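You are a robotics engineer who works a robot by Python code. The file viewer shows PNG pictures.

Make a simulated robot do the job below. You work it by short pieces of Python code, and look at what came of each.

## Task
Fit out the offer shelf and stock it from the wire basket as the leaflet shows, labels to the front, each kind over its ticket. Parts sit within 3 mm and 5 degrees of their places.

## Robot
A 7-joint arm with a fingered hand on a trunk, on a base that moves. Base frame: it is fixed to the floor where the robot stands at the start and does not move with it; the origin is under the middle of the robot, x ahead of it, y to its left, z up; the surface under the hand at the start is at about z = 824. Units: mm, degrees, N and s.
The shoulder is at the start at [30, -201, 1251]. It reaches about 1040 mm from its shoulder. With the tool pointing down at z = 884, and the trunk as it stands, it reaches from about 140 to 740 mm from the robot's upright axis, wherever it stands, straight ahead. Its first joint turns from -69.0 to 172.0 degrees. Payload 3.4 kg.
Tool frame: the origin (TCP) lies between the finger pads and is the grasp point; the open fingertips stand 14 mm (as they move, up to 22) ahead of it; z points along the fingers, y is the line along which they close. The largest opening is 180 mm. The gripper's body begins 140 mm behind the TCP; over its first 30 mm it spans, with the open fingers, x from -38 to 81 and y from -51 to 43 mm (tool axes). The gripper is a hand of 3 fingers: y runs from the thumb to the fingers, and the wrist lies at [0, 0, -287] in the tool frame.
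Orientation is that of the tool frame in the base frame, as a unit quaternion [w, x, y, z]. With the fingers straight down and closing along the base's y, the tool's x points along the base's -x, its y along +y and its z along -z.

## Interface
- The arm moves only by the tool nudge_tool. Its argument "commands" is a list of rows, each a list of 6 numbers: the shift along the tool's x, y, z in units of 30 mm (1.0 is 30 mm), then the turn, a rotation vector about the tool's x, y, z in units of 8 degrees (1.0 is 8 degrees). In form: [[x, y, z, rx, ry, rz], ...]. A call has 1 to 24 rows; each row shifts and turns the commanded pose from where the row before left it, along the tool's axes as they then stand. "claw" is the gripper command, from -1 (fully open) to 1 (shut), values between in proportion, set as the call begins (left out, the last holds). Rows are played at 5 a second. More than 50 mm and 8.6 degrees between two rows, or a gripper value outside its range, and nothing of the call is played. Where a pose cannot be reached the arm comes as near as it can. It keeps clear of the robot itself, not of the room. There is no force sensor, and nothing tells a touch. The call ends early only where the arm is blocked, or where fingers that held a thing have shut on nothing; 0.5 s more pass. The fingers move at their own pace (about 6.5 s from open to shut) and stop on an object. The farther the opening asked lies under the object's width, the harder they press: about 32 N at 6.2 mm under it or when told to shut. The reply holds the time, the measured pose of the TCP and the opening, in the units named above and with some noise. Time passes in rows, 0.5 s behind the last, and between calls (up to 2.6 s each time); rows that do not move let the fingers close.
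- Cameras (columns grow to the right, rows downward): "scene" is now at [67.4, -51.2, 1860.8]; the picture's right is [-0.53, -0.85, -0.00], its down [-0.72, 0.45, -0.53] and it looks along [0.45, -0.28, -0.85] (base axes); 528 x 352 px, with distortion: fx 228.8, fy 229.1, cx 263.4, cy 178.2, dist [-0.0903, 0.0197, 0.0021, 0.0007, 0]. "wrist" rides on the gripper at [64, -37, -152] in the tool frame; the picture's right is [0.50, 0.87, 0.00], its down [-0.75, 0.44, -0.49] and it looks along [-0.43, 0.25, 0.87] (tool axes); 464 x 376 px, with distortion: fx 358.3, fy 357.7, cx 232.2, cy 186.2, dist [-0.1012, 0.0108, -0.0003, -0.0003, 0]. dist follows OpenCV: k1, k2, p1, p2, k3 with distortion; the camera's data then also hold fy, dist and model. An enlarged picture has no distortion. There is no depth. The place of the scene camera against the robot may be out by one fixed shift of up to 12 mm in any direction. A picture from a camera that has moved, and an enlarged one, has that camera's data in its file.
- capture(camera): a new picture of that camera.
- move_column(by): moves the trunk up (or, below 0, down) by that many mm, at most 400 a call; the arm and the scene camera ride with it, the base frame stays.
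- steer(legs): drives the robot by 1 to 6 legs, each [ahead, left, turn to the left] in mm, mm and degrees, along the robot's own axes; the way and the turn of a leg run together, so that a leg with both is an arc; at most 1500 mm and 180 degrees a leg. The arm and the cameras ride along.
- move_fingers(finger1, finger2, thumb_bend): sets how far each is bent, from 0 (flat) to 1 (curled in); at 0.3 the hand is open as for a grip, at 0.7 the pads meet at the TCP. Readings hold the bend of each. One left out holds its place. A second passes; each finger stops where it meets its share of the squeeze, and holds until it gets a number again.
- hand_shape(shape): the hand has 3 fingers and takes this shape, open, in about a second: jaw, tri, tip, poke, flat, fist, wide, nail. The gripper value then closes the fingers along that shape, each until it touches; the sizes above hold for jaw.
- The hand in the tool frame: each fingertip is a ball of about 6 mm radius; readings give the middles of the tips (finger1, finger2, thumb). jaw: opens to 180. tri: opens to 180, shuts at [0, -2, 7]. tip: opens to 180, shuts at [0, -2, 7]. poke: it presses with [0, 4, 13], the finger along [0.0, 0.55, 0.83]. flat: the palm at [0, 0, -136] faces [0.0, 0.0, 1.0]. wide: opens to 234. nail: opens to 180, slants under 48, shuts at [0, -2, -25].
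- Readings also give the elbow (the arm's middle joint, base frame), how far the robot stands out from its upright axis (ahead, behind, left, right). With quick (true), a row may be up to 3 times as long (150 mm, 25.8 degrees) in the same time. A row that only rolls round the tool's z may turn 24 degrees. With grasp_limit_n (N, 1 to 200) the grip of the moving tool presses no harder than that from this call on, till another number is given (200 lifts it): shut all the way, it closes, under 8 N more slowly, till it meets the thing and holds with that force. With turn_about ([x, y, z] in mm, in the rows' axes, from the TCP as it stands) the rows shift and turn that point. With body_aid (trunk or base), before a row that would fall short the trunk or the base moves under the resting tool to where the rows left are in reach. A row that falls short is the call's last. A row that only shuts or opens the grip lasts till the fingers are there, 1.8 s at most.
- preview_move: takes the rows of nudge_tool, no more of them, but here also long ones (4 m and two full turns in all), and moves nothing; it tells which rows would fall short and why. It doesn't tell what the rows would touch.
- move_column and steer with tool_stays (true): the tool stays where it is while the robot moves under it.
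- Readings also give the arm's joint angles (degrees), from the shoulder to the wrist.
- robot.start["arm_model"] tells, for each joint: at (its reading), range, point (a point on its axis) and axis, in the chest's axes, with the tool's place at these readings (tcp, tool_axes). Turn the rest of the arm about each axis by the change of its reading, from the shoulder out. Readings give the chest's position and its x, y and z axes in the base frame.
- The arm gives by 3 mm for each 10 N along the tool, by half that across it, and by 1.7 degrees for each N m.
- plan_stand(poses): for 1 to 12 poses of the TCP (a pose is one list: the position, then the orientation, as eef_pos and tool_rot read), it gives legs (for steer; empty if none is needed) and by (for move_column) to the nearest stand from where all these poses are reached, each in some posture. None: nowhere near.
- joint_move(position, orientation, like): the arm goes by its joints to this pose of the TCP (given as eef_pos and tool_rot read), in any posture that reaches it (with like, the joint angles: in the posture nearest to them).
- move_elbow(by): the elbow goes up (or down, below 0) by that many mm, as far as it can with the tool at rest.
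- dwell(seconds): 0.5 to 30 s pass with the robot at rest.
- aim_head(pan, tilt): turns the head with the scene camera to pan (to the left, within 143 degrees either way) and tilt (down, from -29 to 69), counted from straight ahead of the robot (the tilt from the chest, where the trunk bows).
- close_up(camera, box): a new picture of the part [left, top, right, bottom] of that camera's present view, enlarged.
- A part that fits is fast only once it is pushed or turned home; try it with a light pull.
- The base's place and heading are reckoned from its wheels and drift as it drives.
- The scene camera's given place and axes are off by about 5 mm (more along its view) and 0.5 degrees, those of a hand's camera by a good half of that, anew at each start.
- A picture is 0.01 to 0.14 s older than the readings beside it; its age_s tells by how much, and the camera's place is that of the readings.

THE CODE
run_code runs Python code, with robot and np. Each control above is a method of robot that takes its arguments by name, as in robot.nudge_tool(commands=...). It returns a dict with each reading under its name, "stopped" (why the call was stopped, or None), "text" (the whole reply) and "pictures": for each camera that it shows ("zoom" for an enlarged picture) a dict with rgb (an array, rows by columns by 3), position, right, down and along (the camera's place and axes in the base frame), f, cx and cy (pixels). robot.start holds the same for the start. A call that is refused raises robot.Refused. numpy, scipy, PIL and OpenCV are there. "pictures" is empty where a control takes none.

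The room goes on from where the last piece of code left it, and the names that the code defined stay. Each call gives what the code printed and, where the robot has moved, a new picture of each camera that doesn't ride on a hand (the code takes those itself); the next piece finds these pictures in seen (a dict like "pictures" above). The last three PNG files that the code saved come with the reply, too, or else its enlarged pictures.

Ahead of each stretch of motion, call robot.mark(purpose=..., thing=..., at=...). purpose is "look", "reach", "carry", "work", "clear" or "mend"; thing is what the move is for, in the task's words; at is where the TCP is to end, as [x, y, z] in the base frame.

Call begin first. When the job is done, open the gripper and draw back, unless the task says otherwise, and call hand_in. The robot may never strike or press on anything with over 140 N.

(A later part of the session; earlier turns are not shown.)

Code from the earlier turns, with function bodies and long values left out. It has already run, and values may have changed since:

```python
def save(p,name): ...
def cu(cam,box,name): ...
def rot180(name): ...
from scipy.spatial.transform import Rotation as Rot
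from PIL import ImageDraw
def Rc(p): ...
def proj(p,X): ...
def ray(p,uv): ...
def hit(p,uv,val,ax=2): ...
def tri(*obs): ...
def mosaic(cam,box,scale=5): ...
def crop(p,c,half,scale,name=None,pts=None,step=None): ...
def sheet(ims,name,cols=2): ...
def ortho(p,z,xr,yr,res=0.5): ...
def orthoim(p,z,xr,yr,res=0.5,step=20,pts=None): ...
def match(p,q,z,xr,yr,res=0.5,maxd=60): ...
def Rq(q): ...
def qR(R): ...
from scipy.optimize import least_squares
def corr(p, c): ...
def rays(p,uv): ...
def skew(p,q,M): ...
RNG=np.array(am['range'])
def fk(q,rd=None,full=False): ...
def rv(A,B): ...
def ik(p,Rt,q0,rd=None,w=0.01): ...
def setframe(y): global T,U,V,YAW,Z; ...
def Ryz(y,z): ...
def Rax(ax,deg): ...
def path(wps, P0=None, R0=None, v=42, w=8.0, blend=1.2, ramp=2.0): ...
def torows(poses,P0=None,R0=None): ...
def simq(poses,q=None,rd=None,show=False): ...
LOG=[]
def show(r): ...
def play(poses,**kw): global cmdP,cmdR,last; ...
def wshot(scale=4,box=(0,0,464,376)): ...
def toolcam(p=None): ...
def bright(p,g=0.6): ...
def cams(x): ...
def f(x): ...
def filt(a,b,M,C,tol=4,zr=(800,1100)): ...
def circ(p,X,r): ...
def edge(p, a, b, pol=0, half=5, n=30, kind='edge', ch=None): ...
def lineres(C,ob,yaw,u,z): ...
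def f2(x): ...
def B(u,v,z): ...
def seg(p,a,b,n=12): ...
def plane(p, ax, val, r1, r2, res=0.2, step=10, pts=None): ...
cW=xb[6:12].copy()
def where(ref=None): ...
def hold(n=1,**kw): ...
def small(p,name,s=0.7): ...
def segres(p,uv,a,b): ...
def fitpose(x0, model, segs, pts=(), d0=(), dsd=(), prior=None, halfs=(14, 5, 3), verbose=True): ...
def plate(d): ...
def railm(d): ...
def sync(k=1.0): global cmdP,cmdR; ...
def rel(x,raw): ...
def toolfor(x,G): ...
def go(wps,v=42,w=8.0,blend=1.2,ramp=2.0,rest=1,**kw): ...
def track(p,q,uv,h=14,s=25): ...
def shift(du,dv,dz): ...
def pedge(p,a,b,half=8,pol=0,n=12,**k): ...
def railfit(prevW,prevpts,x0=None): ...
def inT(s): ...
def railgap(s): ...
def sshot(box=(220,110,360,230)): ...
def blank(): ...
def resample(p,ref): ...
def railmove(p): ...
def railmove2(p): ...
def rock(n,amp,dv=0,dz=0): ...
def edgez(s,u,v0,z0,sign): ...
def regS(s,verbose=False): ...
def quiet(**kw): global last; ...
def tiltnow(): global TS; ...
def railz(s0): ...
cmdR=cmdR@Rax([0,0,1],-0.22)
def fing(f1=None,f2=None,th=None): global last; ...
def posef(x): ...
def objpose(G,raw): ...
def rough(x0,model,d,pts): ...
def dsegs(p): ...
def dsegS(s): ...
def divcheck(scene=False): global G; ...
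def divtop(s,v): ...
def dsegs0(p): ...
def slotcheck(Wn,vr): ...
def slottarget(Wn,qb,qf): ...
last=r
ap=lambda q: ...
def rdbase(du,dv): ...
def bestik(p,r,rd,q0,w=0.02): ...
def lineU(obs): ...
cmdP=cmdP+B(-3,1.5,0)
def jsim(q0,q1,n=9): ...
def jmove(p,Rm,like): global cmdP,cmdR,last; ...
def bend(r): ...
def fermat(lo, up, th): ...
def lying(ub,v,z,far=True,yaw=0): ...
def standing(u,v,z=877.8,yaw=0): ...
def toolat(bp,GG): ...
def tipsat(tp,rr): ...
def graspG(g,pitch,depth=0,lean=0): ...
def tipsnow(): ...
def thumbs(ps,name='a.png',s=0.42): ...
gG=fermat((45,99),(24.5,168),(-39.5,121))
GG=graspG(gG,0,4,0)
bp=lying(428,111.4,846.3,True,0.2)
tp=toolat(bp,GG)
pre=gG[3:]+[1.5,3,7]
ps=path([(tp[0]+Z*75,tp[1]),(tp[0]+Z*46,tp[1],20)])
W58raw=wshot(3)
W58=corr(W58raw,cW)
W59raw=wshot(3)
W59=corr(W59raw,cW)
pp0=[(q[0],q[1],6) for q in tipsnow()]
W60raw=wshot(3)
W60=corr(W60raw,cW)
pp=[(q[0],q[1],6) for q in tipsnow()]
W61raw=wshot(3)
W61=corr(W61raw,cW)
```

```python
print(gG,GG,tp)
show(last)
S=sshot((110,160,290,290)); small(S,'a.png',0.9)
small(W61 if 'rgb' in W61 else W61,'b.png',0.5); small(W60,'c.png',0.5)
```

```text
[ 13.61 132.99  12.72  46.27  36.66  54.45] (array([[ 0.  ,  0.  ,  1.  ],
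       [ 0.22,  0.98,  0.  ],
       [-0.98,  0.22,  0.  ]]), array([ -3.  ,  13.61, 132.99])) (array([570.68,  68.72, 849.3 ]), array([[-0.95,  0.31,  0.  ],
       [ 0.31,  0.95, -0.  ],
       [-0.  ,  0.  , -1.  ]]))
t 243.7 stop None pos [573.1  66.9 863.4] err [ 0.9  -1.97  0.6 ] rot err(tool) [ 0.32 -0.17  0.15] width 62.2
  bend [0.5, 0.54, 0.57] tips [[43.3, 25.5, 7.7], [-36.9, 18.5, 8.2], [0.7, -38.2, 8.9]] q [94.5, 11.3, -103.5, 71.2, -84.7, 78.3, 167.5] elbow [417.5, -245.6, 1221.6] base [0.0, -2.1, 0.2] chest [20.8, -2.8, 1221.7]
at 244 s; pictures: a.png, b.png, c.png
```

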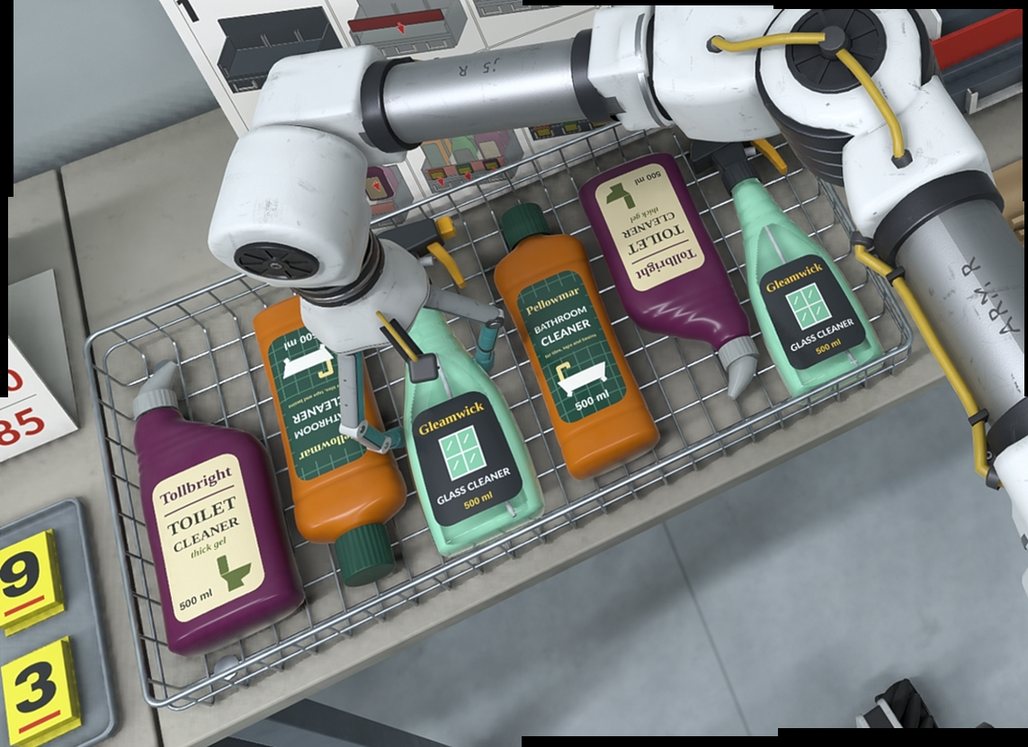

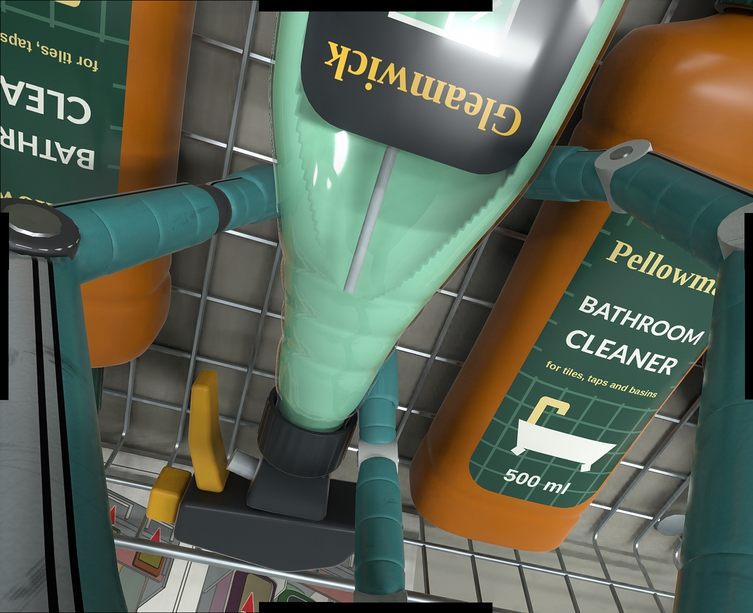

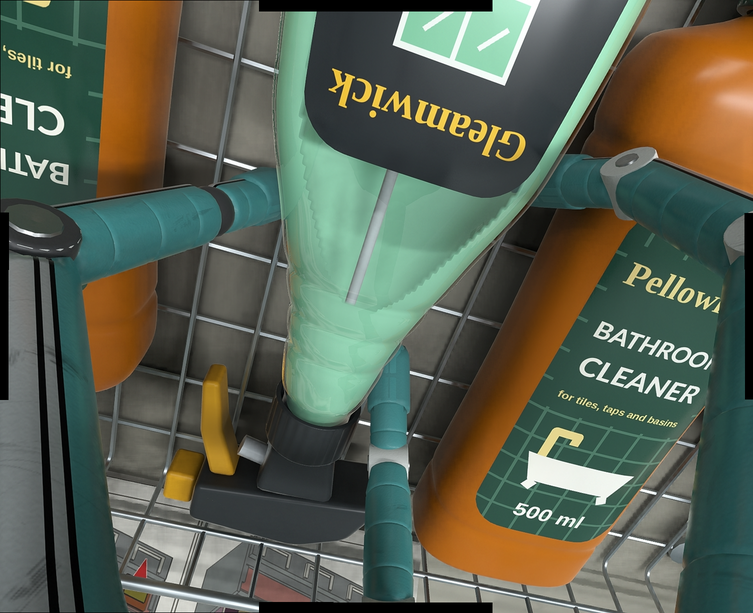

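```python
W62=corr(wshot(4),cW)
print(W60['position']@T,W61['position']@T,W62['position']@T,W60['rgb'].shape,W61['rgb'].shape,W62['rgb'].shape,W60['f'],W62['f'])
sheet([crop(W60,(600,930),(300,220),1.0),crop(W61,(600,930),(300,220),1.0),crop(W60,(880,220),(300,220),1.0),crop(W61,(880,220),(300,220),1.0)],'a.png')
```

```text
cam in tool [  63.54  -37.23 -151.68] [0. 0. 0.] [[0.5018, 0.865, 0.0002], [-0.7524, 0.4365, -0.4931], [-0.4266, 0.2473, 0.87]]
[ 495.18   99.95 1001.43] [ 495.27  100.86 1017.44] [ 495.27  100.86 1017.44] (1226, 1506, 3) (1226, 1506, 3) (1633, 2008, 3) 1074.9 1433.2
at 244 s; pictures: a.png
```

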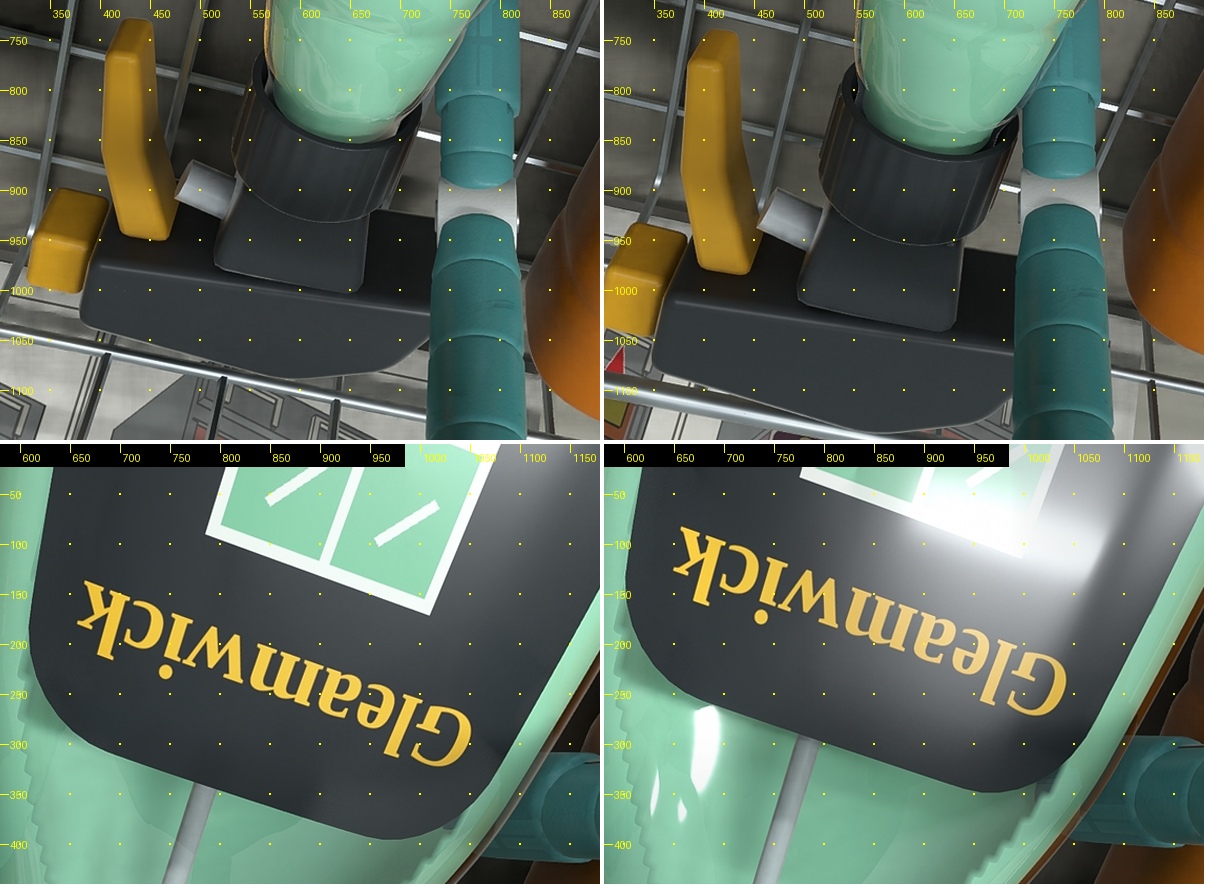

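```python
pairs=[((785,90),(775,32),870.5),((1009,170),(997,113),870.5),((745,228),(736,173),868.5),((1052,290),(1043,240),866),((514,975),(493,1011),857),((661,1000),(650,1040),857),((466,949),(446,984),853),((379,1025),(347,1068),858)]
X=np.array([hit(W60,a,z) for a,b,z in pairs]); print(X@T)
c0=X.mean(0)
def f(x): return (proj(W61,(X-c0)@Rot.from_rotvec(np.radians(T@x[3:])).as_matrix().T+c0+T@x[:3])-np.array([b for a,b,z in pairs])).ravel()
o=least_squares(f,np.zeros(6));print(o.x,np.abs(o.fun).max())
mv=lambda P:((P-c0)@Rot.from_rotvec(np.radians(T@o.x[3:])).as_matrix().T+c0+T@o.x[:3])@T
for P in [(429,117,823),(435,117,823),(528,117,847),(550,117,847),(597,117,847)]: print(P,mv(B(*P))-P)
print(tipsnow())
blank()
```

```text
[[502.4  104.98 870.5 ]
 [502.53 131.82 870.5 ]
 [517.94 105.18 868.5 ]
 [513.92 143.69 866.  ]
 [663.9  104.13 857.  ]
 [661.92 132.71 857.  ]
 [664.38  93.98 853.  ]
 [684.71  81.53 858.  ]]
[-3.59 -1.38 20.62  2.55 -7.06  0.12] 2.2338632763575674
(429, 117, 823) [2.46 0.48 1.5 ]
(435, 117, 823) [2.42 0.48 2.23]
(528, 117, 847) [-1.24 -0.65 13.46]
(550, 117, 847) [-1.4  -0.67 16.17]
(597, 117, 847) [-1.76 -0.7  21.95]
[[527.45 158.04 855.19]
 [604.21 133.76 855.08]
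 [555.18  86.59 854.49]]
at 244 s; pictures: n.png
```

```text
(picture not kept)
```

```python
tn=tipsnow(); uv=proj(W62,tn@T.T); print(uv)
ims=[]
for k in range(3):
    im=crop(W62,uv[k],(200,200),1.3,pts=[uv[k]]); d=ImageDraw.Draw(im); rr=6*W62['f']/((tn[k]@T.T-W62['position'])@W62['along'])*1.3
    d.ellipse([260-rr,260-rr,260+rr,260+rr],outline=(255,0,0)); ims.append(im)
uvs=proj(S,tn@T.T); ims.append(crop(S,uvs.mean(0),(110,110),2.36,pts=uvs))
sheet(ims,'a.png')
for l in LOG[-12:]:
    r=l[2]; print(r['time_s'],(np.array(r['eef_pos'])@T).round(1),r['width'],r['bend'],r['fingertips'])
print(last['text'])
```

```text
[[1406.96  469.15]
 [1004.22  939.96]
 [ 745.6   508.3 ]]
210.7 [ 708.1 -481.2  978.5] 4.9 [0.7, 0.7, 0.69] [[3.3, 5.1, 6.1], [-3.9, 4.7, 5.8], [0.0, -5.7, 6.1]]
212.6 [ 709.1 -483.1  959.7] 4.9 [0.7, 0.7, 0.69] [[3.3, 5.1, 6.1], [-3.9, 4.7, 5.8], [0.0, -5.7, 6.1]]
214.5 [ 708.6 -482.8  924.7] 5.3 [0.7, 0.7, 0.69] [[3.3, 5.1, 6.1], [-3.6, 4.9, 5.6], [-0.4, -5.7, 4.8]]
215.9 [ 708.8 -483.2  922.8] 29.7 [0.64, 0.64, 0.63] [[17.7, 11.1, 6.6], [-18.1, 9.7, 7.0], [0.4, -21.2, 7.1]]
219.0 [ 522.4 -442.4 1079.7] 29.5 [0.64, 0.64, 0.63] [[17.7, 11.1, 6.6], [-18.1, 9.7, 7.0], [0.4, -21.2, 7.1]]
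226.3 [ 585.3 -167.9  892.9] 71.4 [0.54, 0.54, 0.54] [[35.7, 21.5, 7.6], [-35.8, 21.3, 7.2], [-0.2, -42.4, 7.3]]
229.0 [ 585.5 -166.6  857.4] 68.3 [0.51, 0.55, 0.52] [[42.5, 23.5, 7.8], [-34.6, 20.3, 6.5], [-0.4, -47.3, 7.3]]
232.8 [ 578.5 -166.3  855.8] 64.0 [0.52, 0.6, 0.53] [[41.6, 23.7, 6.4], [-24.4, 15.1, 8.1], [0.4, -44.2, 7.4]]
236.1 [ 579.4 -165.2  987.3] 48.6 [0.52, 0.6, 0.61] [[39.9, 23.1, 7.7], [-24.5, 14.3, 6.9], [0.0, -25.3, 5.9]]
238.6 [561.4 125.  897.8] 48.7 [0.52, 0.6, 0.61] [[39.9, 23.1, 7.7], [-24.5, 14.3, 6.9], [0.0, -25.3, 5.9]]
241.1 [563.5 122.6 848.2] 81.7 [0.51, 0.55, 0.45] [[42.6, 25.7, 6.8], [-35.2, 20.6, 8.0], [0.2, -61.7, 7.1]]
243.7 [563.5 123.9 863.4] 62.2 [0.5, 0.54, 0.57] [[43.3, 25.5, 7.7], [-36.9, 18.5, 8.2], [0.7, -38.2, 8.9]]
time_s: 243.7
eef_pos: [573.1, 66.9, 863.4]
tool_rot: [0.001, 0.16, 0.987, -0.003]
width: 62.2
shape: fingers
bend: [0.5, 0.54, 0.57]
fingertips: [[43.3, 25.5, 7.7], [-36.9, 18.5, 8.2], [0.7, -38.2, 8.9]]
joint angles: [94.5, 11.3, -103.5, 71.2, -84.7, 78.3, 167.5]
elbow: [417.5, -245.6, 1221.6]
joints allow a turn about the tool's z of: [0.0, -330.0]
trunk travel left (down, up): [-327.0, 215.0]
robot x, y, heading: [0.0, -2.1, 0.2]
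stands out: [681.0, 256.0, 239.0, 328.0]
chest position: [20.8, -2.8, 1221.7]
chest axes: [[0.9985, 0.0001, -0.0546], [0.0, 1.0, 0.0021], [0.0546, -0.0021, 0.9985]]
head pan, tilt: [-32.1, 57.8]
at 244 s; pictures: a.png
```

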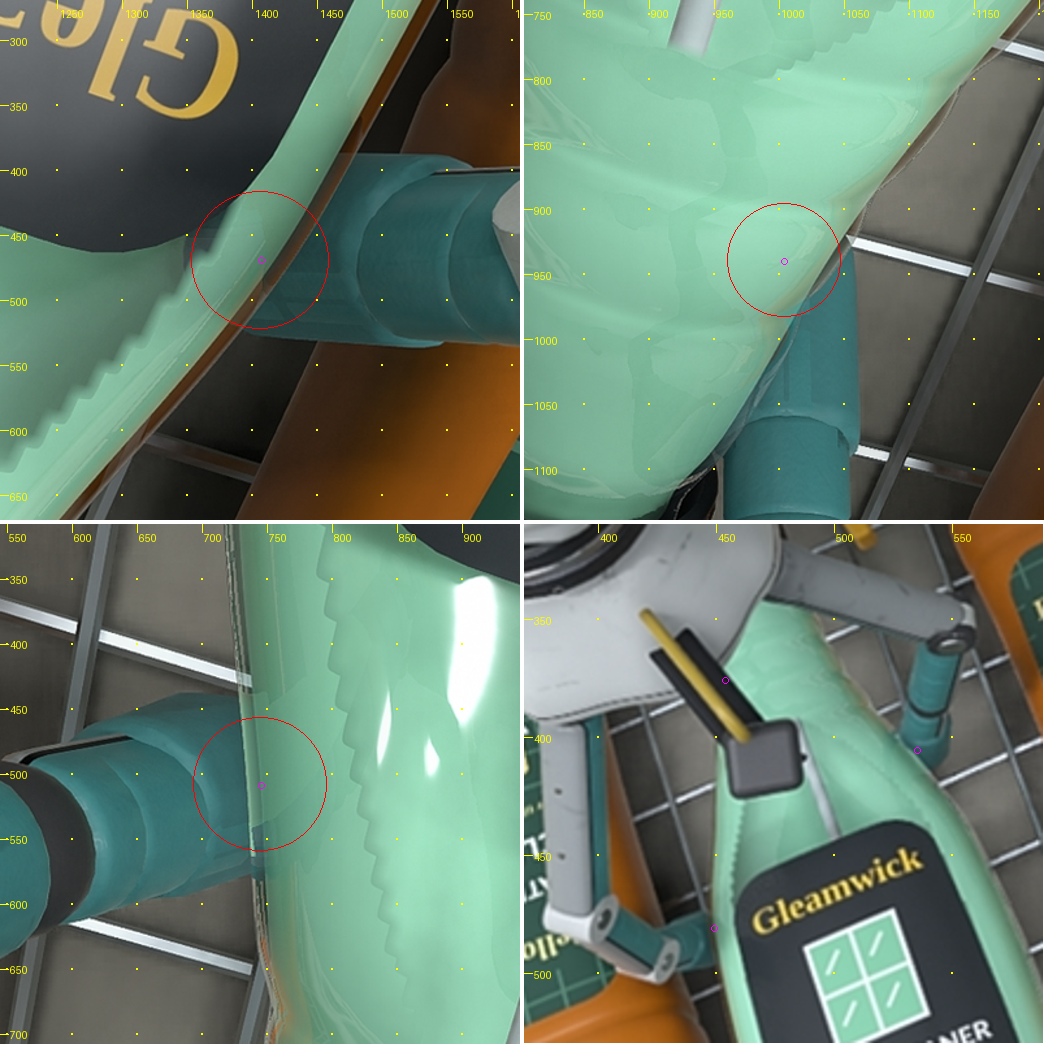

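```python
im1=plane(W60,2,847,(480,710),(50,190),res=0.25)
im2=plane(W60,2,860,(480,710),(50,190),res=0.25)
sheet([im1,im2],'a.png')
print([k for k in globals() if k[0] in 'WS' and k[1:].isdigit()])
for k in ['W57','W58','W59']:
    if k in globals(): print(k,globals()[k]['position']@T)
```

```text
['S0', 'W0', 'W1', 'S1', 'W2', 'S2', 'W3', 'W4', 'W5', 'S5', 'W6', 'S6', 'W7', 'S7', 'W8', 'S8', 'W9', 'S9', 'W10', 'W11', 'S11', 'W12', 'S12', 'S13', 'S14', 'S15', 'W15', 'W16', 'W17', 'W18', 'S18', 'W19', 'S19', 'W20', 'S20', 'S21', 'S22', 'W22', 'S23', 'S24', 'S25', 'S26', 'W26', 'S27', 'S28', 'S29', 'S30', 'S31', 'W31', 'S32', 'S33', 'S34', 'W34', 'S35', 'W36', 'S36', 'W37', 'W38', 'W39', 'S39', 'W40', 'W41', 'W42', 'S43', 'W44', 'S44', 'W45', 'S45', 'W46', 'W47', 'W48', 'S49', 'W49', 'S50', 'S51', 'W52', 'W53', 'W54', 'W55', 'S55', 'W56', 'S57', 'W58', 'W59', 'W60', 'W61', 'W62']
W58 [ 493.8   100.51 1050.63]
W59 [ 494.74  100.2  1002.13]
at 244 s; pictures: a.png
```

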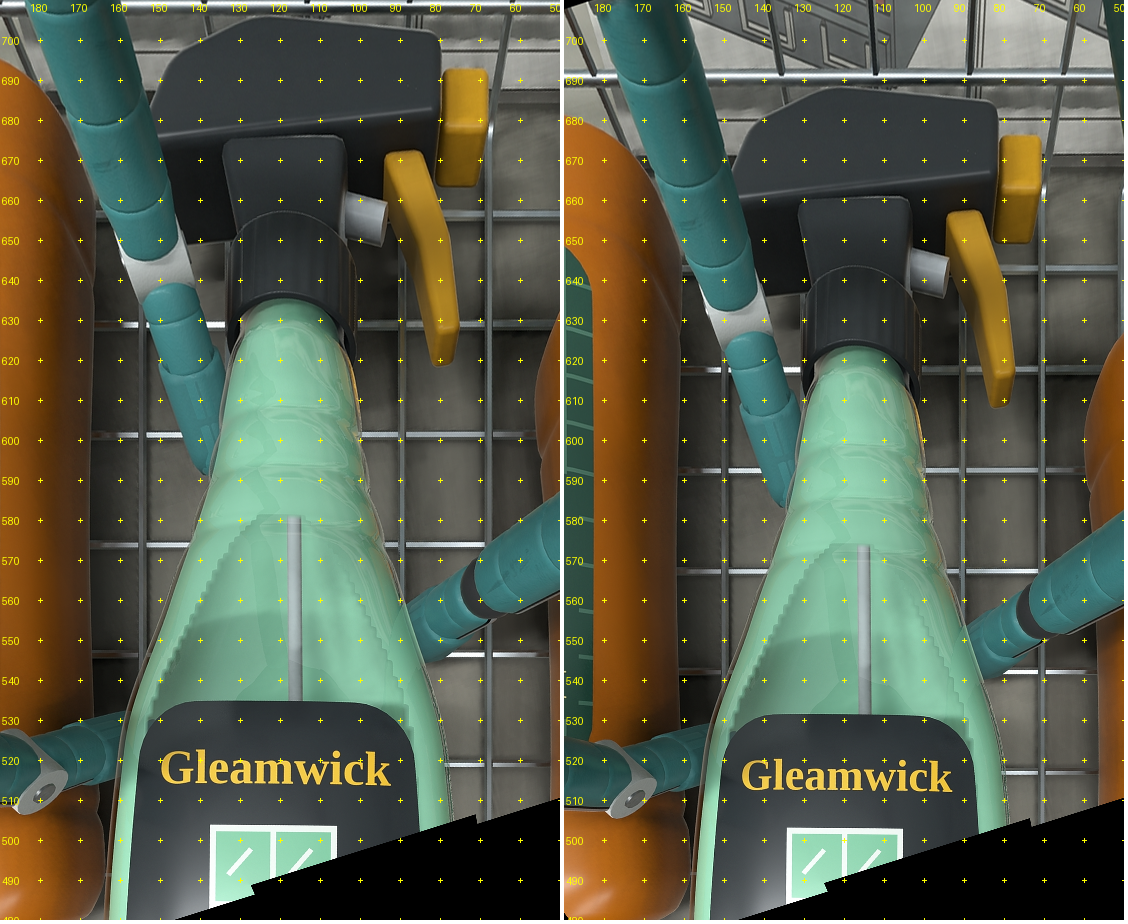

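```python
gG=fermat((42.5,96),(20.5,203),(-39,112));print(gG)
for pt in (2,-2):
    GG=graspG(gG,pt,1,0); bp=lying(429.5,121.3,846.7,True,-1.1); tp=toolat(bp,GG)
    print(pt,tp[0]@T,(tipsat(tp,gG[3:])@T).round(1).tolist(), rv(cmdR,tp[1]))
q0=np.array(last['joint angles'])
print(bestik(tp[0],tp[1],last,q0),RNG.tolist())
pv=robot.preview_move(commands=torows([tp]));print(pv['text'])
pl=toolat(standing(740,-431),GG);print(pl[0]@T)
for like in ([30,86,-62,100,-60,-40,60],[60,60,-90,100,-80,-10,80],[10,60,-30,100,-60,-40,60]):
    print(bestik(pl[0],pl[1],last,like))
```

```text
[  6.   127.6   19.12  48.28  76.78  47.63]
2 [557.43 124.85 852.7 ] [[526.3, 161.9, 846.8], [632.8, 137.9, 843.1], [540.7, 80.2, 846.2]] [0.53 1.93 7.69]
-2 [556.95 124.86 852.7 ] [[526.3, 161.9, 844.6], [632.8, 137.9, 848.3], [540.7, 80.2, 845.2]] [-0.53 -1.93  7.69]
(array([ 110.81,    4.6 , -132.8 ,   76.08,  -59.98,   56.42,  172.  ]), np.float64(0.055170370862332424)) [[-66.0, 170.0], [-23.0, 147.0], [-147.0, 147.0], [2.0, 144.0], [-164.0, 164.0], [-115.0, 115.0], [-172.0, 172.0]]
every row is in reach
fingertips at the last pose, as now bent (base frame): [[540.0, 109.0, 843.0], [609.0, 68.0, 846.0], [551.0, 33.0, 843.0]]
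[ 734.   -425.   1005.15]
(array([ 31.2 ,  80.15, -60.15,  94.21, -67.74, -37.83,  79.74]), np.float64(0.007192472972929264))
(array([ 56.06,  81.58, -88.55,  94.34, -66.02, -41.58,  82.51]), np.float64(0.004714925791011204))
(array([  6.53,  73.46, -28.18,  93.98, -70.87, -30.02,  73.85]), np.float64(0.008977816297209852))
at 244 s; pictures: scene
```

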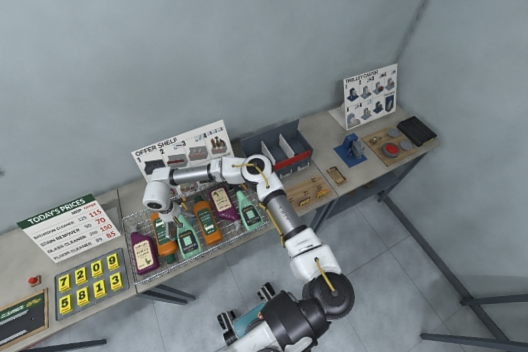

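```python
gG=fermat((42.5,95),(20.5,203),(-38.7,114));print(gG)
GG=graspG(gG,-2,0.5,0); bp=lying(430.5,114.5,846.7,True,0.5); tp=toolat(bp,GG)
print(tp[0]@T,(tipsat(tp,gG[3:])@T).round(1).tolist(), rv(cmdR,tp[1]),cmdP@T)
robot.mark(purpose='mend',thing='glass cleaner',at=[float(x) for x in tp[0]])
go([(shift(0,0,-10.5),None)],v=6,rest=0)
fing(None,bend(gG[4]),bend(60))
go([(tp[0],tp[1])],v=6,w=2.5,rest=1)
W63=corr(wshot(3),cW);tn=tipsnow();print(tn);where()
sheet([plane(W63,2,847,(480,710),(50,190),res=0.3,pts=[(a,b,6) for a,b,c in tn]),plane(W63,2,860,(480,710),(50,190),res=0.3)],'a.png')
```

```text
[  5.02 128.43  18.27  50.23  76.16  46.04]
[558.64 120.63 853.2 ] [[525.1, 157.8, 845.0], [633.3, 136.8, 848.8], [544.8, 76.8, 845.7]] [-0.54 -1.93  5.25] [562.44 125.77 862.8 ]
t 245.0 stop None pos [574.1  68.2 853.4] err [ 1.9  -0.67  1.1 ] rot err(tool) [0.45 0.62 0.04] width 61.2
  bend [0.49, 0.55, 0.59] tips [[44.9, 28.4, 6.1], [-33.0, 24.9, 6.2], [-0.1, -32.8, 7.7]] q [93.5, 10.7, -103.7, 69.6, -84.5, 78.3, 166.6] elbow [421.8, -243.5, 1215.9] base [0.0, -2.1, 0.2] chest [20.7, -2.7, 1221.7]
t 246.4 stop None pos [574.1  68.  852.9] err [ 1.9  -0.87  0.6 ] rot err(tool) [0.41 0.4  0.04] width 81.5
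  bend [0.5, 0.38, 0.46] tips [[44.6, 26.3, 7.8], [-65.6, 41.3, 7.1], [-0.3, -60.0, 7.4]] q [93.5, 10.8, -103.7, 69.9, -84.7, 78.0, 166.7] elbow [418.2, -242.2, 1215.9] base [0.0, -2.1, 0.2] chest [20.2, -2.7, 1221.7]
t 248.0 stop None pos [568.9  63.6 854.7] err [ 0.99 -0.53  1.5 ] rot err(tool) [ 0.34 -0.03  0.14] width 80.7
  bend [0.51, 0.38, 0.46] tips [[42.7, 24.6, 7.2], [-68.2, 39.2, 6.5], [-0.3, -60.0, 7.4]] q [105.1, 8.2, -121.8, 74.7, -71.1, 64.7, 173.0] elbow [416.0, -229.6, 1284.4] base [0.0, -2.1, 0.2] chest [20.7, -2.7, 1219.8]
cam in tool [  64.24  -37.46 -151.14] [0. 0. 0.] [[0.4997, 0.8663, 0.0005], [-0.7539, 0.4352, -0.4922], [-0.4266, 0.2456, 0.8704]]
[[526.68 156.26 845.33]
 [636.59 136.02 849.93]
 [541.53  62.53 846.2 ]]
TCP uvz [559.46 119.75 853.88] minus cmd [ 0.82 -0.88  0.69] rot vs ref [ 0.35 -0.08  0.16]
at 248 s; pictures: scene, a.png
```

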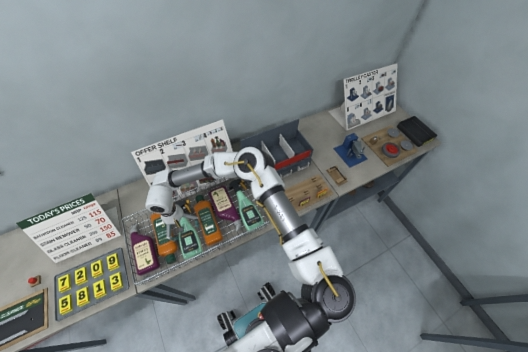

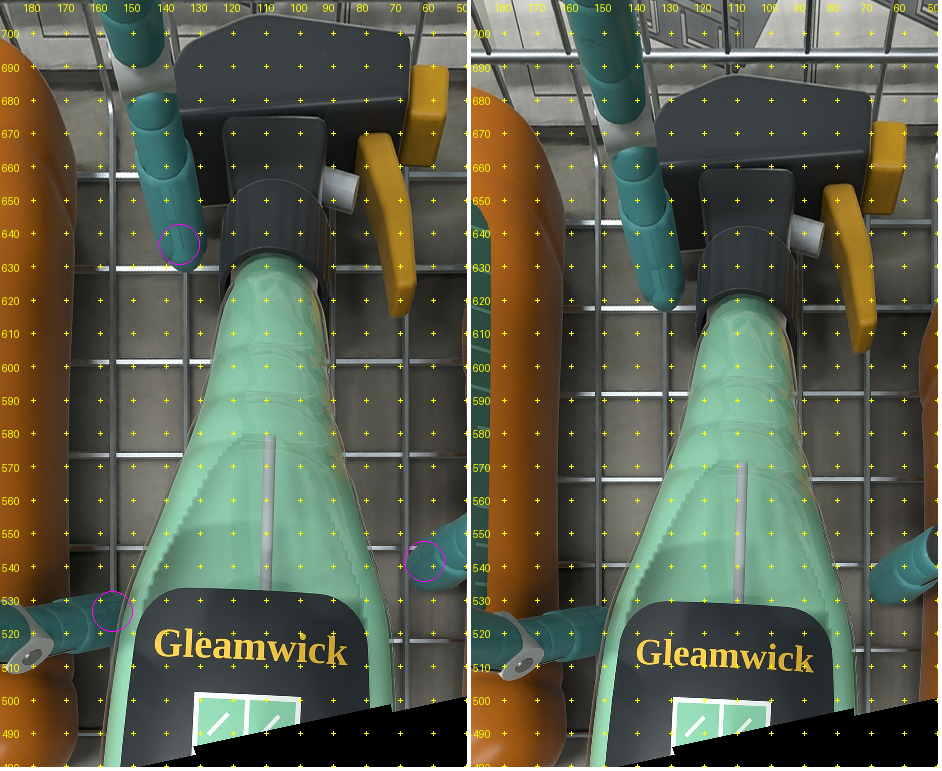

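```python
fing(None,bend(71.5),bend(35))
W64=corr(wshot(3),cW);tn=tipsnow();print(tn)
robot.mark(purpose='carry',thing='glass cleaner',at=[float(x) for x in toolat(standing(740,-431),GG)[0]])
go([(shift(0,0,15),None)],v=6,rest=1)
W65=corr(wshot(3),cW);tn2=tipsnow();print(tn2);where()
dz=(W65['position']-W64['position'])[2];print(dz)
sheet([plane(W64,2,847,(480,710),(50,190),res=0.3,pts=[(a,b,6) for a,b,c in tn]),plane(W65,2,847+dz,(480,710),(50,190),res=0.3,pts=[(a,b,6) for a,b,c in tn2])],'a.png')
```

```text
t 249.9 stop None pos [569.4  63.9 854.5] err [ 1.49 -0.23  1.3 ] rot err(tool) [ 0.32 -0.15  0.27] width 63.8
  bend [0.49, 0.4, 0.56] tips [[45.1, 23.8, 8.7], [-60.6, 39.7, 8.8], [-0.2, -39.3, 8.1]] q [105.1, 8.2, -121.8, 74.8, -71.2, 64.6, 173.2] elbow [416.9, -230.1, 1283.1] base [0.0, -2.1, 0.2] chest [21.1, -2.6, 1219.8]
cam in tool [  64.    -37.73 -151.19] [0. 0. 0.] [[0.5007, 0.8656, -0.0013], [-0.7539, 0.4353, -0.4922], [-0.4253, 0.2474, 0.8705]]
[[524.77 156.66 843.59]
 [630.15 139.13 847.34]
 [548.32  82.65 845.36]]
t 252.5 stop None pos [568.8  62.6 867.4] err [ 0.89 -1.53 -0.8 ] rot err(tool) [0.12 0.02 0.14] width 63.1
  bend [0.5, 0.4, 0.57] tips [[42.9, 28.0, 6.6], [-63.7, 37.7, 8.1], [-0.3, -37.6, 7.3]] q [106.3, 8.8, -121.1, 75.6, -70.7, 65.6, 173.1] elbow [412.0, -234.2, 1294.1] base [0.0, -2.1, 0.2] chest [20.7, -1.7, 1220.4]
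cam in tool [  65.25  -36.16 -150.35] [0. 0. 0.] [[0.5012, 0.8654, 0.0006], [-0.7527, 0.4363, -0.4932], [-0.427, 0.2467, 0.8699]]
[[527.04 160.22 858.03]
 [631.48 136.8  860.31]
 [548.09  84.54 858.22]]
TCP uvz [559.05 120.44 865.85] minus cmd [ 0.41 -0.2  -2.34] rot vs ref [ 0.1  -0.09  0.06]
12.095462018721378
at 253 s; pictures: scene, a.png
```

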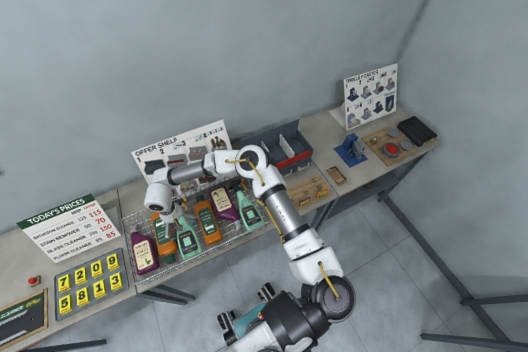

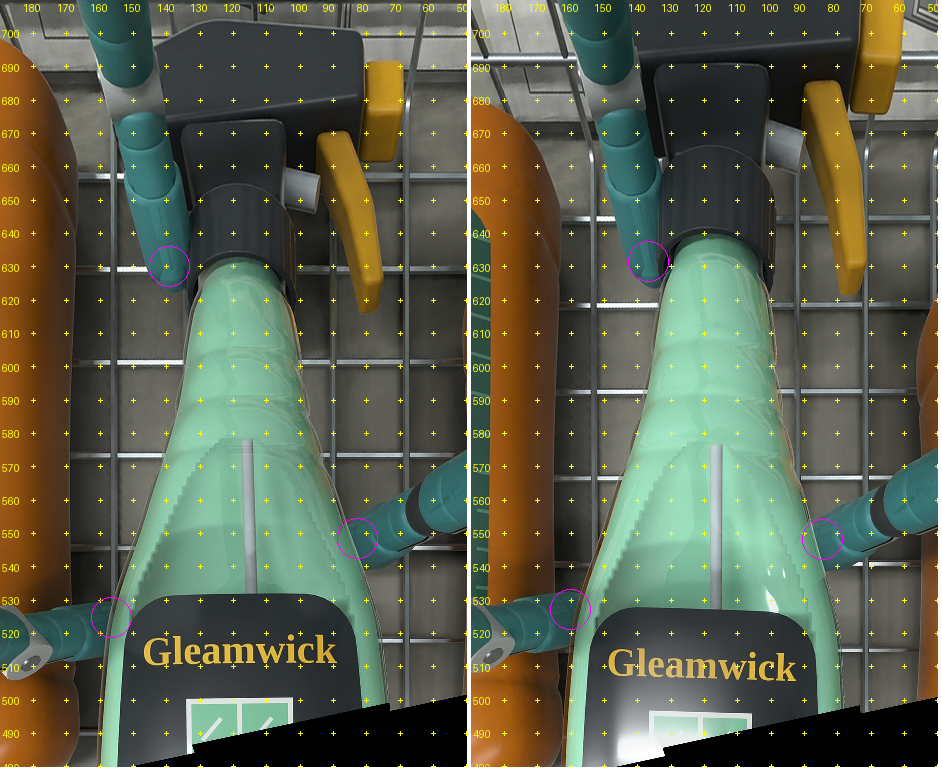

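```python
robot.mark(purpose='mend',thing='glass cleaner',at=[float(x) for x in shift(0,0,-14)])
go([(shift(0,0,-14),None)],v=7,rest=0)
fing(bend(50.5+3.5),None,None)
fing(None,None,bend(26))
W66=corr(wshot(3),cW);tn=tipsnow();print(tn);where()
sheet([plane(W64,2,847,(480,710),(50,190),res=0.3),plane(W66,2,847,(480,710),(50,190),res=0.3,pts=[(a,b,6) for a,b,c in tn])],'a.png')
```

```text
t 253.9 stop None pos [569.1  63.3 853.9] err [ 1.19 -0.83 -0.3 ] rot err(tool) [ 0.18  0.35 -0.2 ] width 62.6
  bend [0.5, 0.4, 0.57] tips [[42.6, 28.6, 8.0], [-64.4, 39.7, 7.1], [0.2, -35.6, 7.6]] q [104.9, 8.5, -121.5, 74.7, -71.0, 64.9, 172.5] elbow [417.0, -230.8, 1283.7] base [0.0, -2.1, 0.2] chest [20.5, -1.9, 1220.5]
t 255.3 stop None pos [569.2  64.9 854.3] err [1.29 0.77 0.1 ] rot err(tool) [0.14 0.13 0.03] width 67.5
  bend [0.48, 0.39, 0.57] tips [[45.8, 31.9, 8.3], [-63.4, 40.1, 8.3], [-0.3, -37.5, 7.9]] q [104.9, 8.4, -121.5, 74.7, -71.0, 64.8, 172.8] elbow [413.9, -229.8, 1282.4] base [0.0, -2.1, 0.2] chest [20.3, -1.8, 1220.5]
t 256.2 stop None pos [570.1  63.6 854.5] err [ 2.19 -0.53  0.3 ] rot err(tool) [ 0.32 -0.14  0.14] width 63.4
  bend [0.49, 0.4, 0.6] tips [[45.3, 30.3, 7.1], [-63.7, 37.1, 6.2], [0.5, -34.3, 9.3]] q [105.0, 8.3, -121.6, 74.8, -71.3, 64.8, 173.0] elbow [415.9, -228.7, 1284.5] base [0.0, -2.1, 0.2] chest [20.4, -1.8, 1220.4]
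cam in tool [  64.14  -37.92 -151.49] [0. 0. 0.] [[0.5019, 0.865, -0.0019], [-0.7536, 0.4361, -0.4919], [-0.4247, 0.2483, 0.8706]]
[[526.82 162.59 845.54]
 [632.59 135.78 850.29]
 [549.81  87.39 844.44]]
TCP uvz [560.42 119.93 854.  ] minus cmd [ 1.79 -0.7  -0.2 ] rot vs ref [ 0.22 -0.11  0.01]
at 256 s; pictures: scene, a.png
```

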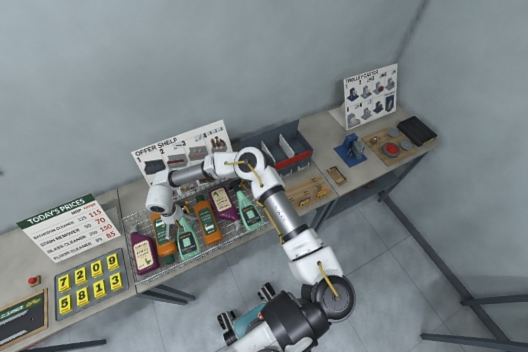

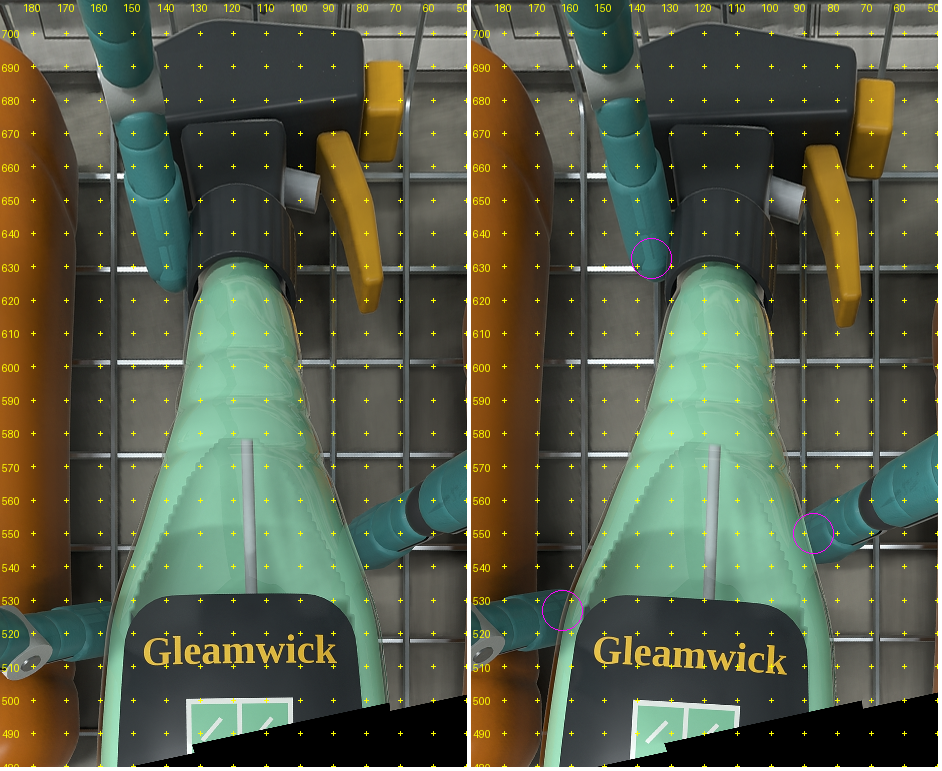

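```python
ims=[]
for k in range(4):
    last=robot.dwell(seconds=0.5);print(last['time_s'],last['width'],last['bend'],last['fingertips'])
    w=corr(mosaic('wrist',[0,0,464,376],2),cW);ims.append(plane(w,2,847,(480,710),(50,190),res=0.45))
sheet(ims,'a.png',4)
```

```text
256.7 63.4 [0.49, 0.4, 0.6] [[45.3, 30.3, 7.1], [-63.7, 37.1, 6.2], [0.5, -34.3, 9.3]]
257.2 63.4 [0.49, 0.4, 0.6] [[45.3, 30.3, 7.1], [-63.7, 37.1, 6.2], [0.5, -34.3, 9.3]]
257.7 63.4 [0.49, 0.4, 0.6] [[45.3, 30.3, 7.1], [-63.7, 37.1, 6.2], [0.5, -34.3, 9.3]]
258.2 63.4 [0.49, 0.4, 0.6] [[45.3, 30.3, 7.1], [-63.7, 37.1, 6.2], [0.5, -34.3, 9.3]]
at 258 s; pictures: scene, a.png
```

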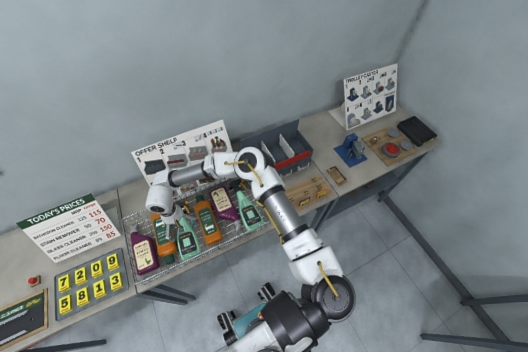

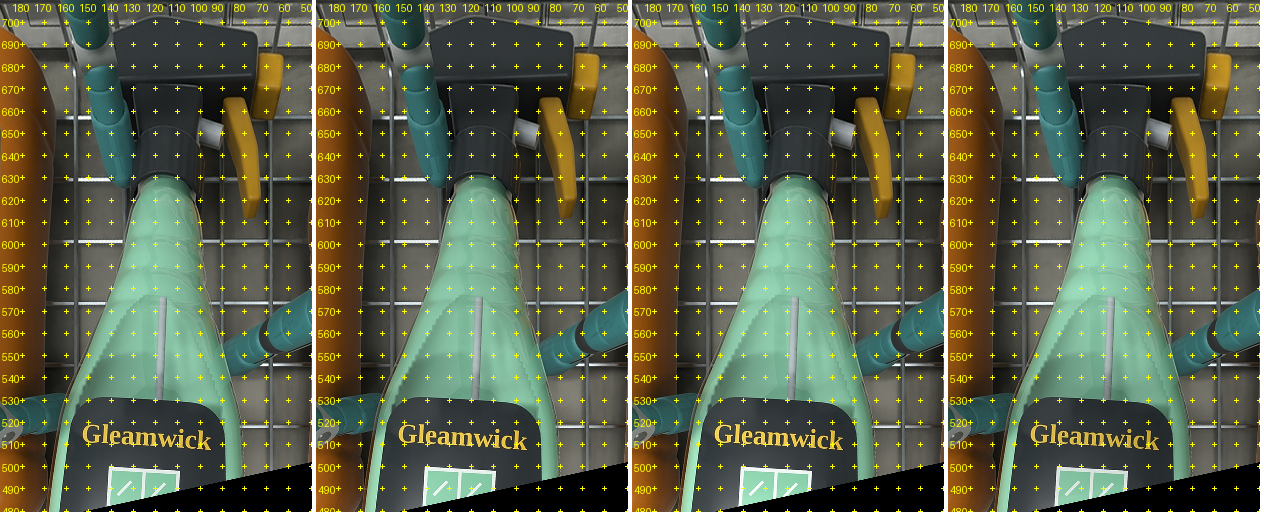

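```python
names=['W59','W60','W61','W63','W64','W65','W66']
print([ (round(globals()[n]['cx'],1),round(globals()[n]['cy'],1)) for n in names])
sheet([crop(globals()[n],(770,960),(70,250),1.15,step=50) for n in names],'a.png',7)
sheet([crop(globals()[n],(1200,350),(190,70),1.5,step=50) for n in names],'b.png',2)
sheet([crop(globals()[n],(450,410),(190,90),1.5,step=50) for n in names],'c.png',2)
```

```text
[(753.5, 607.6), (753.5, 607.6), (753.5, 607.6), (753.5, 607.6), (753.5, 607.6), (753.5, 607.6), (753.5, 607.6)]
at 258 s; pictures: a.png, b.png, c.png
```

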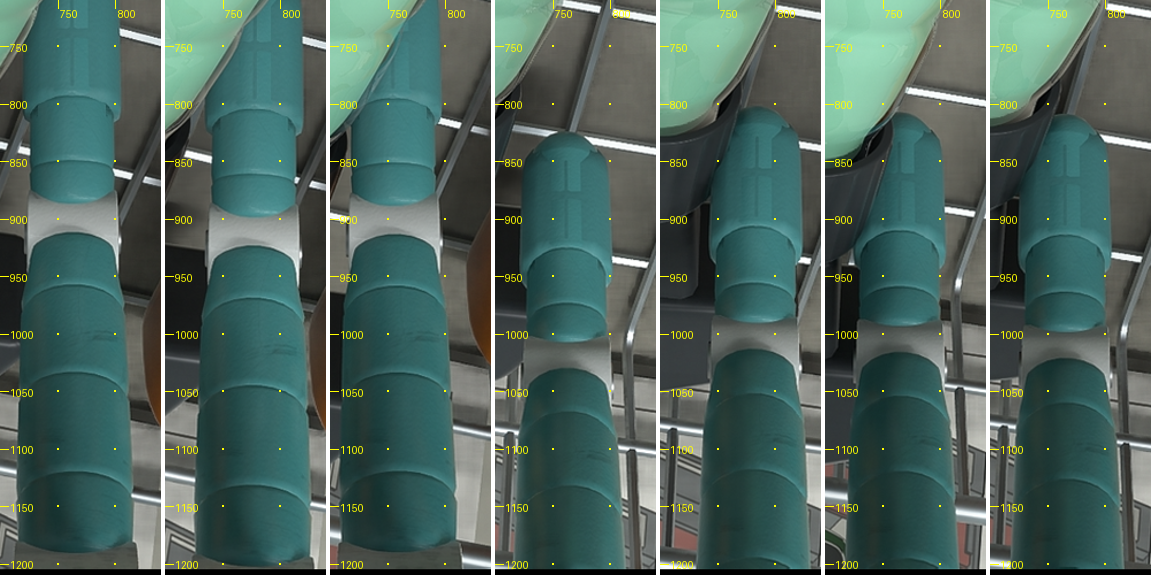

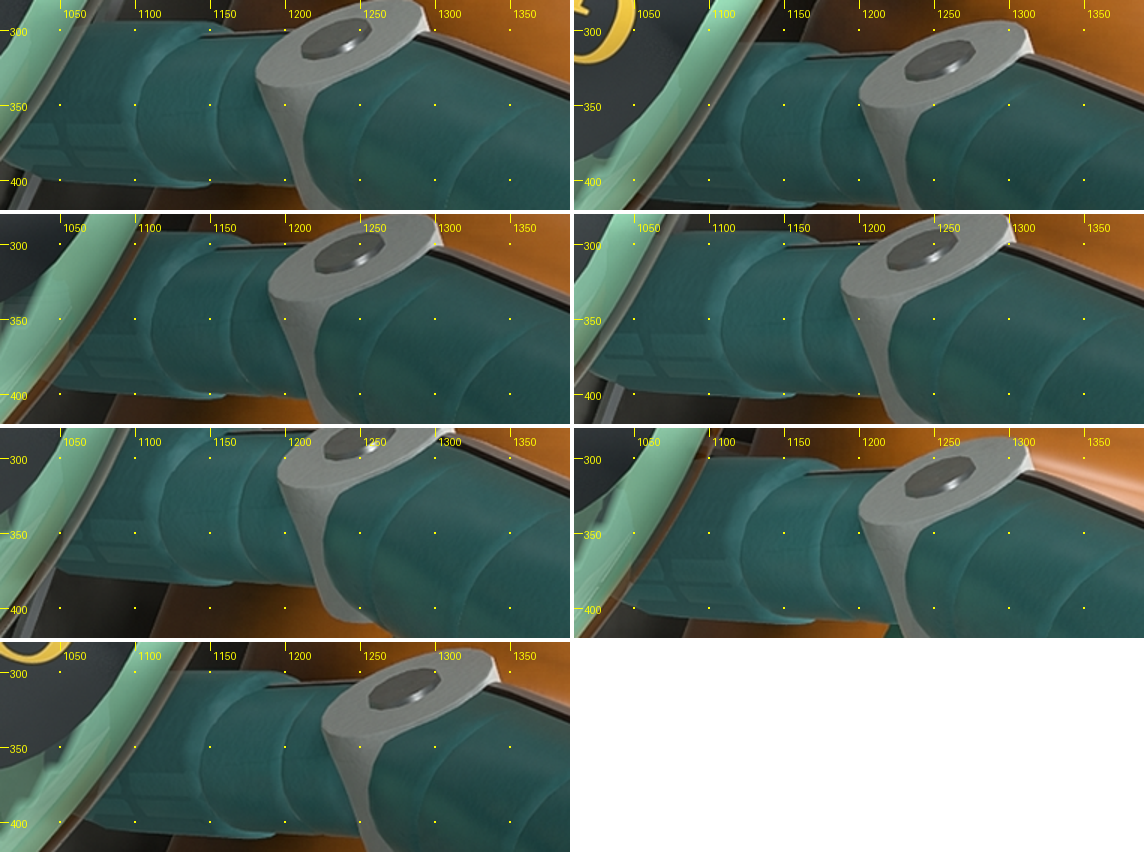

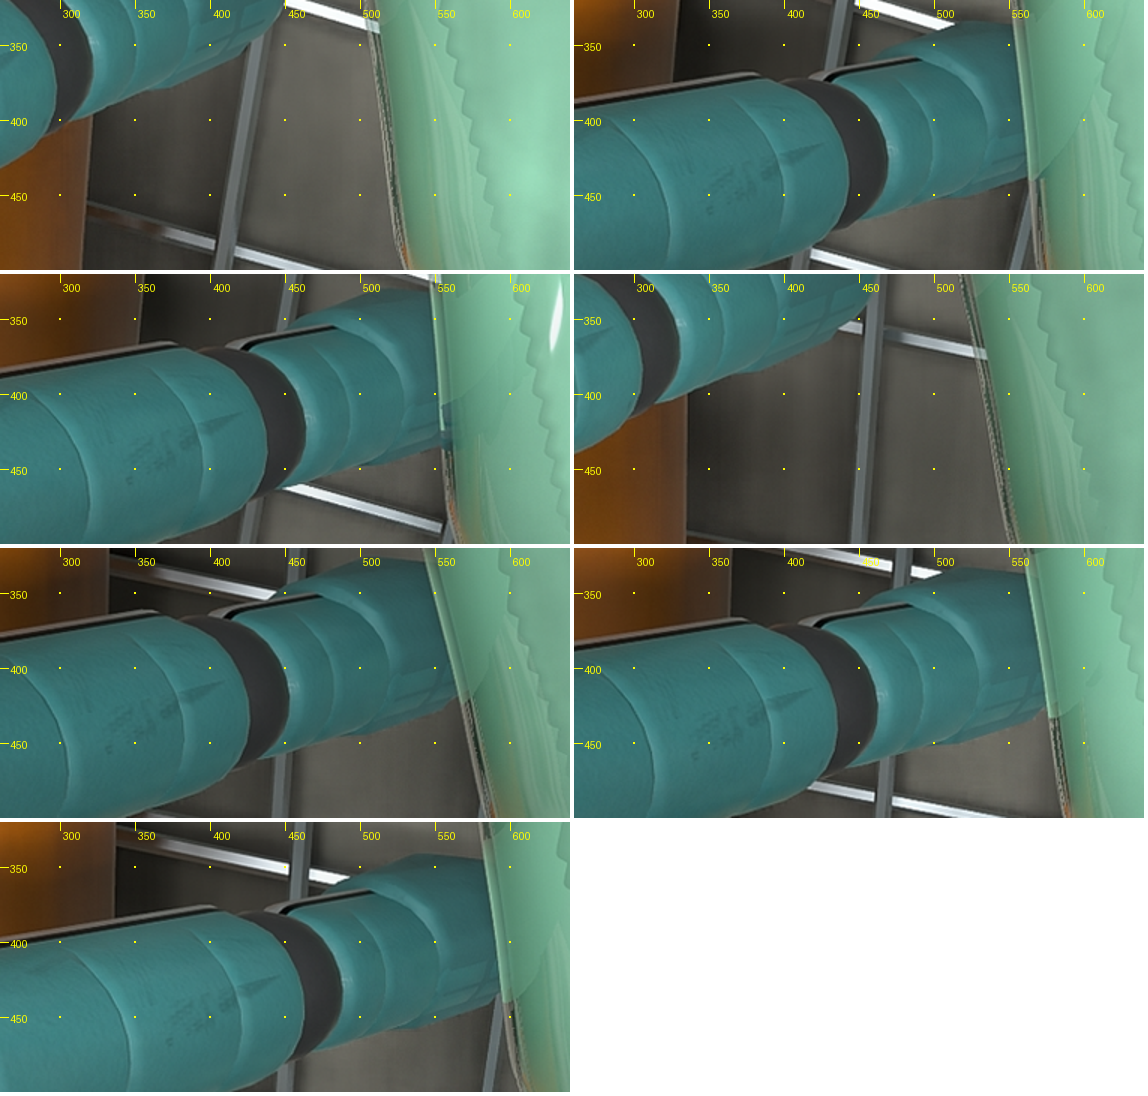

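```python
fing(None,None,0.70)
W67=corr(wshot(3),cW);tn=tipsnow();print(tn);where()
sheet([plane(W66,2,847,(480,710),(50,190),res=0.3),plane(W67,2,847,(480,710),(50,190),res=0.3,pts=[(a,b,6) for a,b,c in tn])],'a.png')
def fingpic(ws,name='b.png'):
    ims=[]
    for w in ws: ims+=[crop(w,(770,930),(150,150),1.2,step=50),crop(w,(1200,350),(150,150),1.2,step=50),crop(w,(500,410),(150,150),1.2,step=50)]
    sheet(ims,name,3)
fingpic([W66,W67])
```

```text
t 259.2 stop None pos [570.2  64.  855. ] err [ 2.29 -0.13  0.8 ] rot err(tool) [0.28 0.22 0.03] width 63.3
  bend [0.48, 0.41, 0.64] tips [[45.7, 30.8, 7.7], [-64.1, 33.5, 7.3], [0.6, -33.4, 13.2]] q [104.9, 8.3, -121.5, 74.5, -71.0, 65.0, 172.8] elbow [412.2, -227.2, 1283.1] base [0.0, -2.1, 0.2] chest [20.4, -1.9, 1220.5]
cam in tool [  64.75  -37.71 -150.  ] [0. 0. 0.] [[0.4988, 0.8667, -0.0002], [-0.7541, 0.4337, -0.4933], [-0.4275, 0.2463, 0.8698]]
[[526.58 163.6  844.24]
 [631.84 132.47 848.05]
 [549.95  88.64 839.67]]
TCP uvz [560.35 120.28 853.12] minus cmd [ 1.71 -0.36 -1.07] rot vs ref [0.21 0.13 0.11]
at 259 s; pictures: scene, a.png, b.png
```

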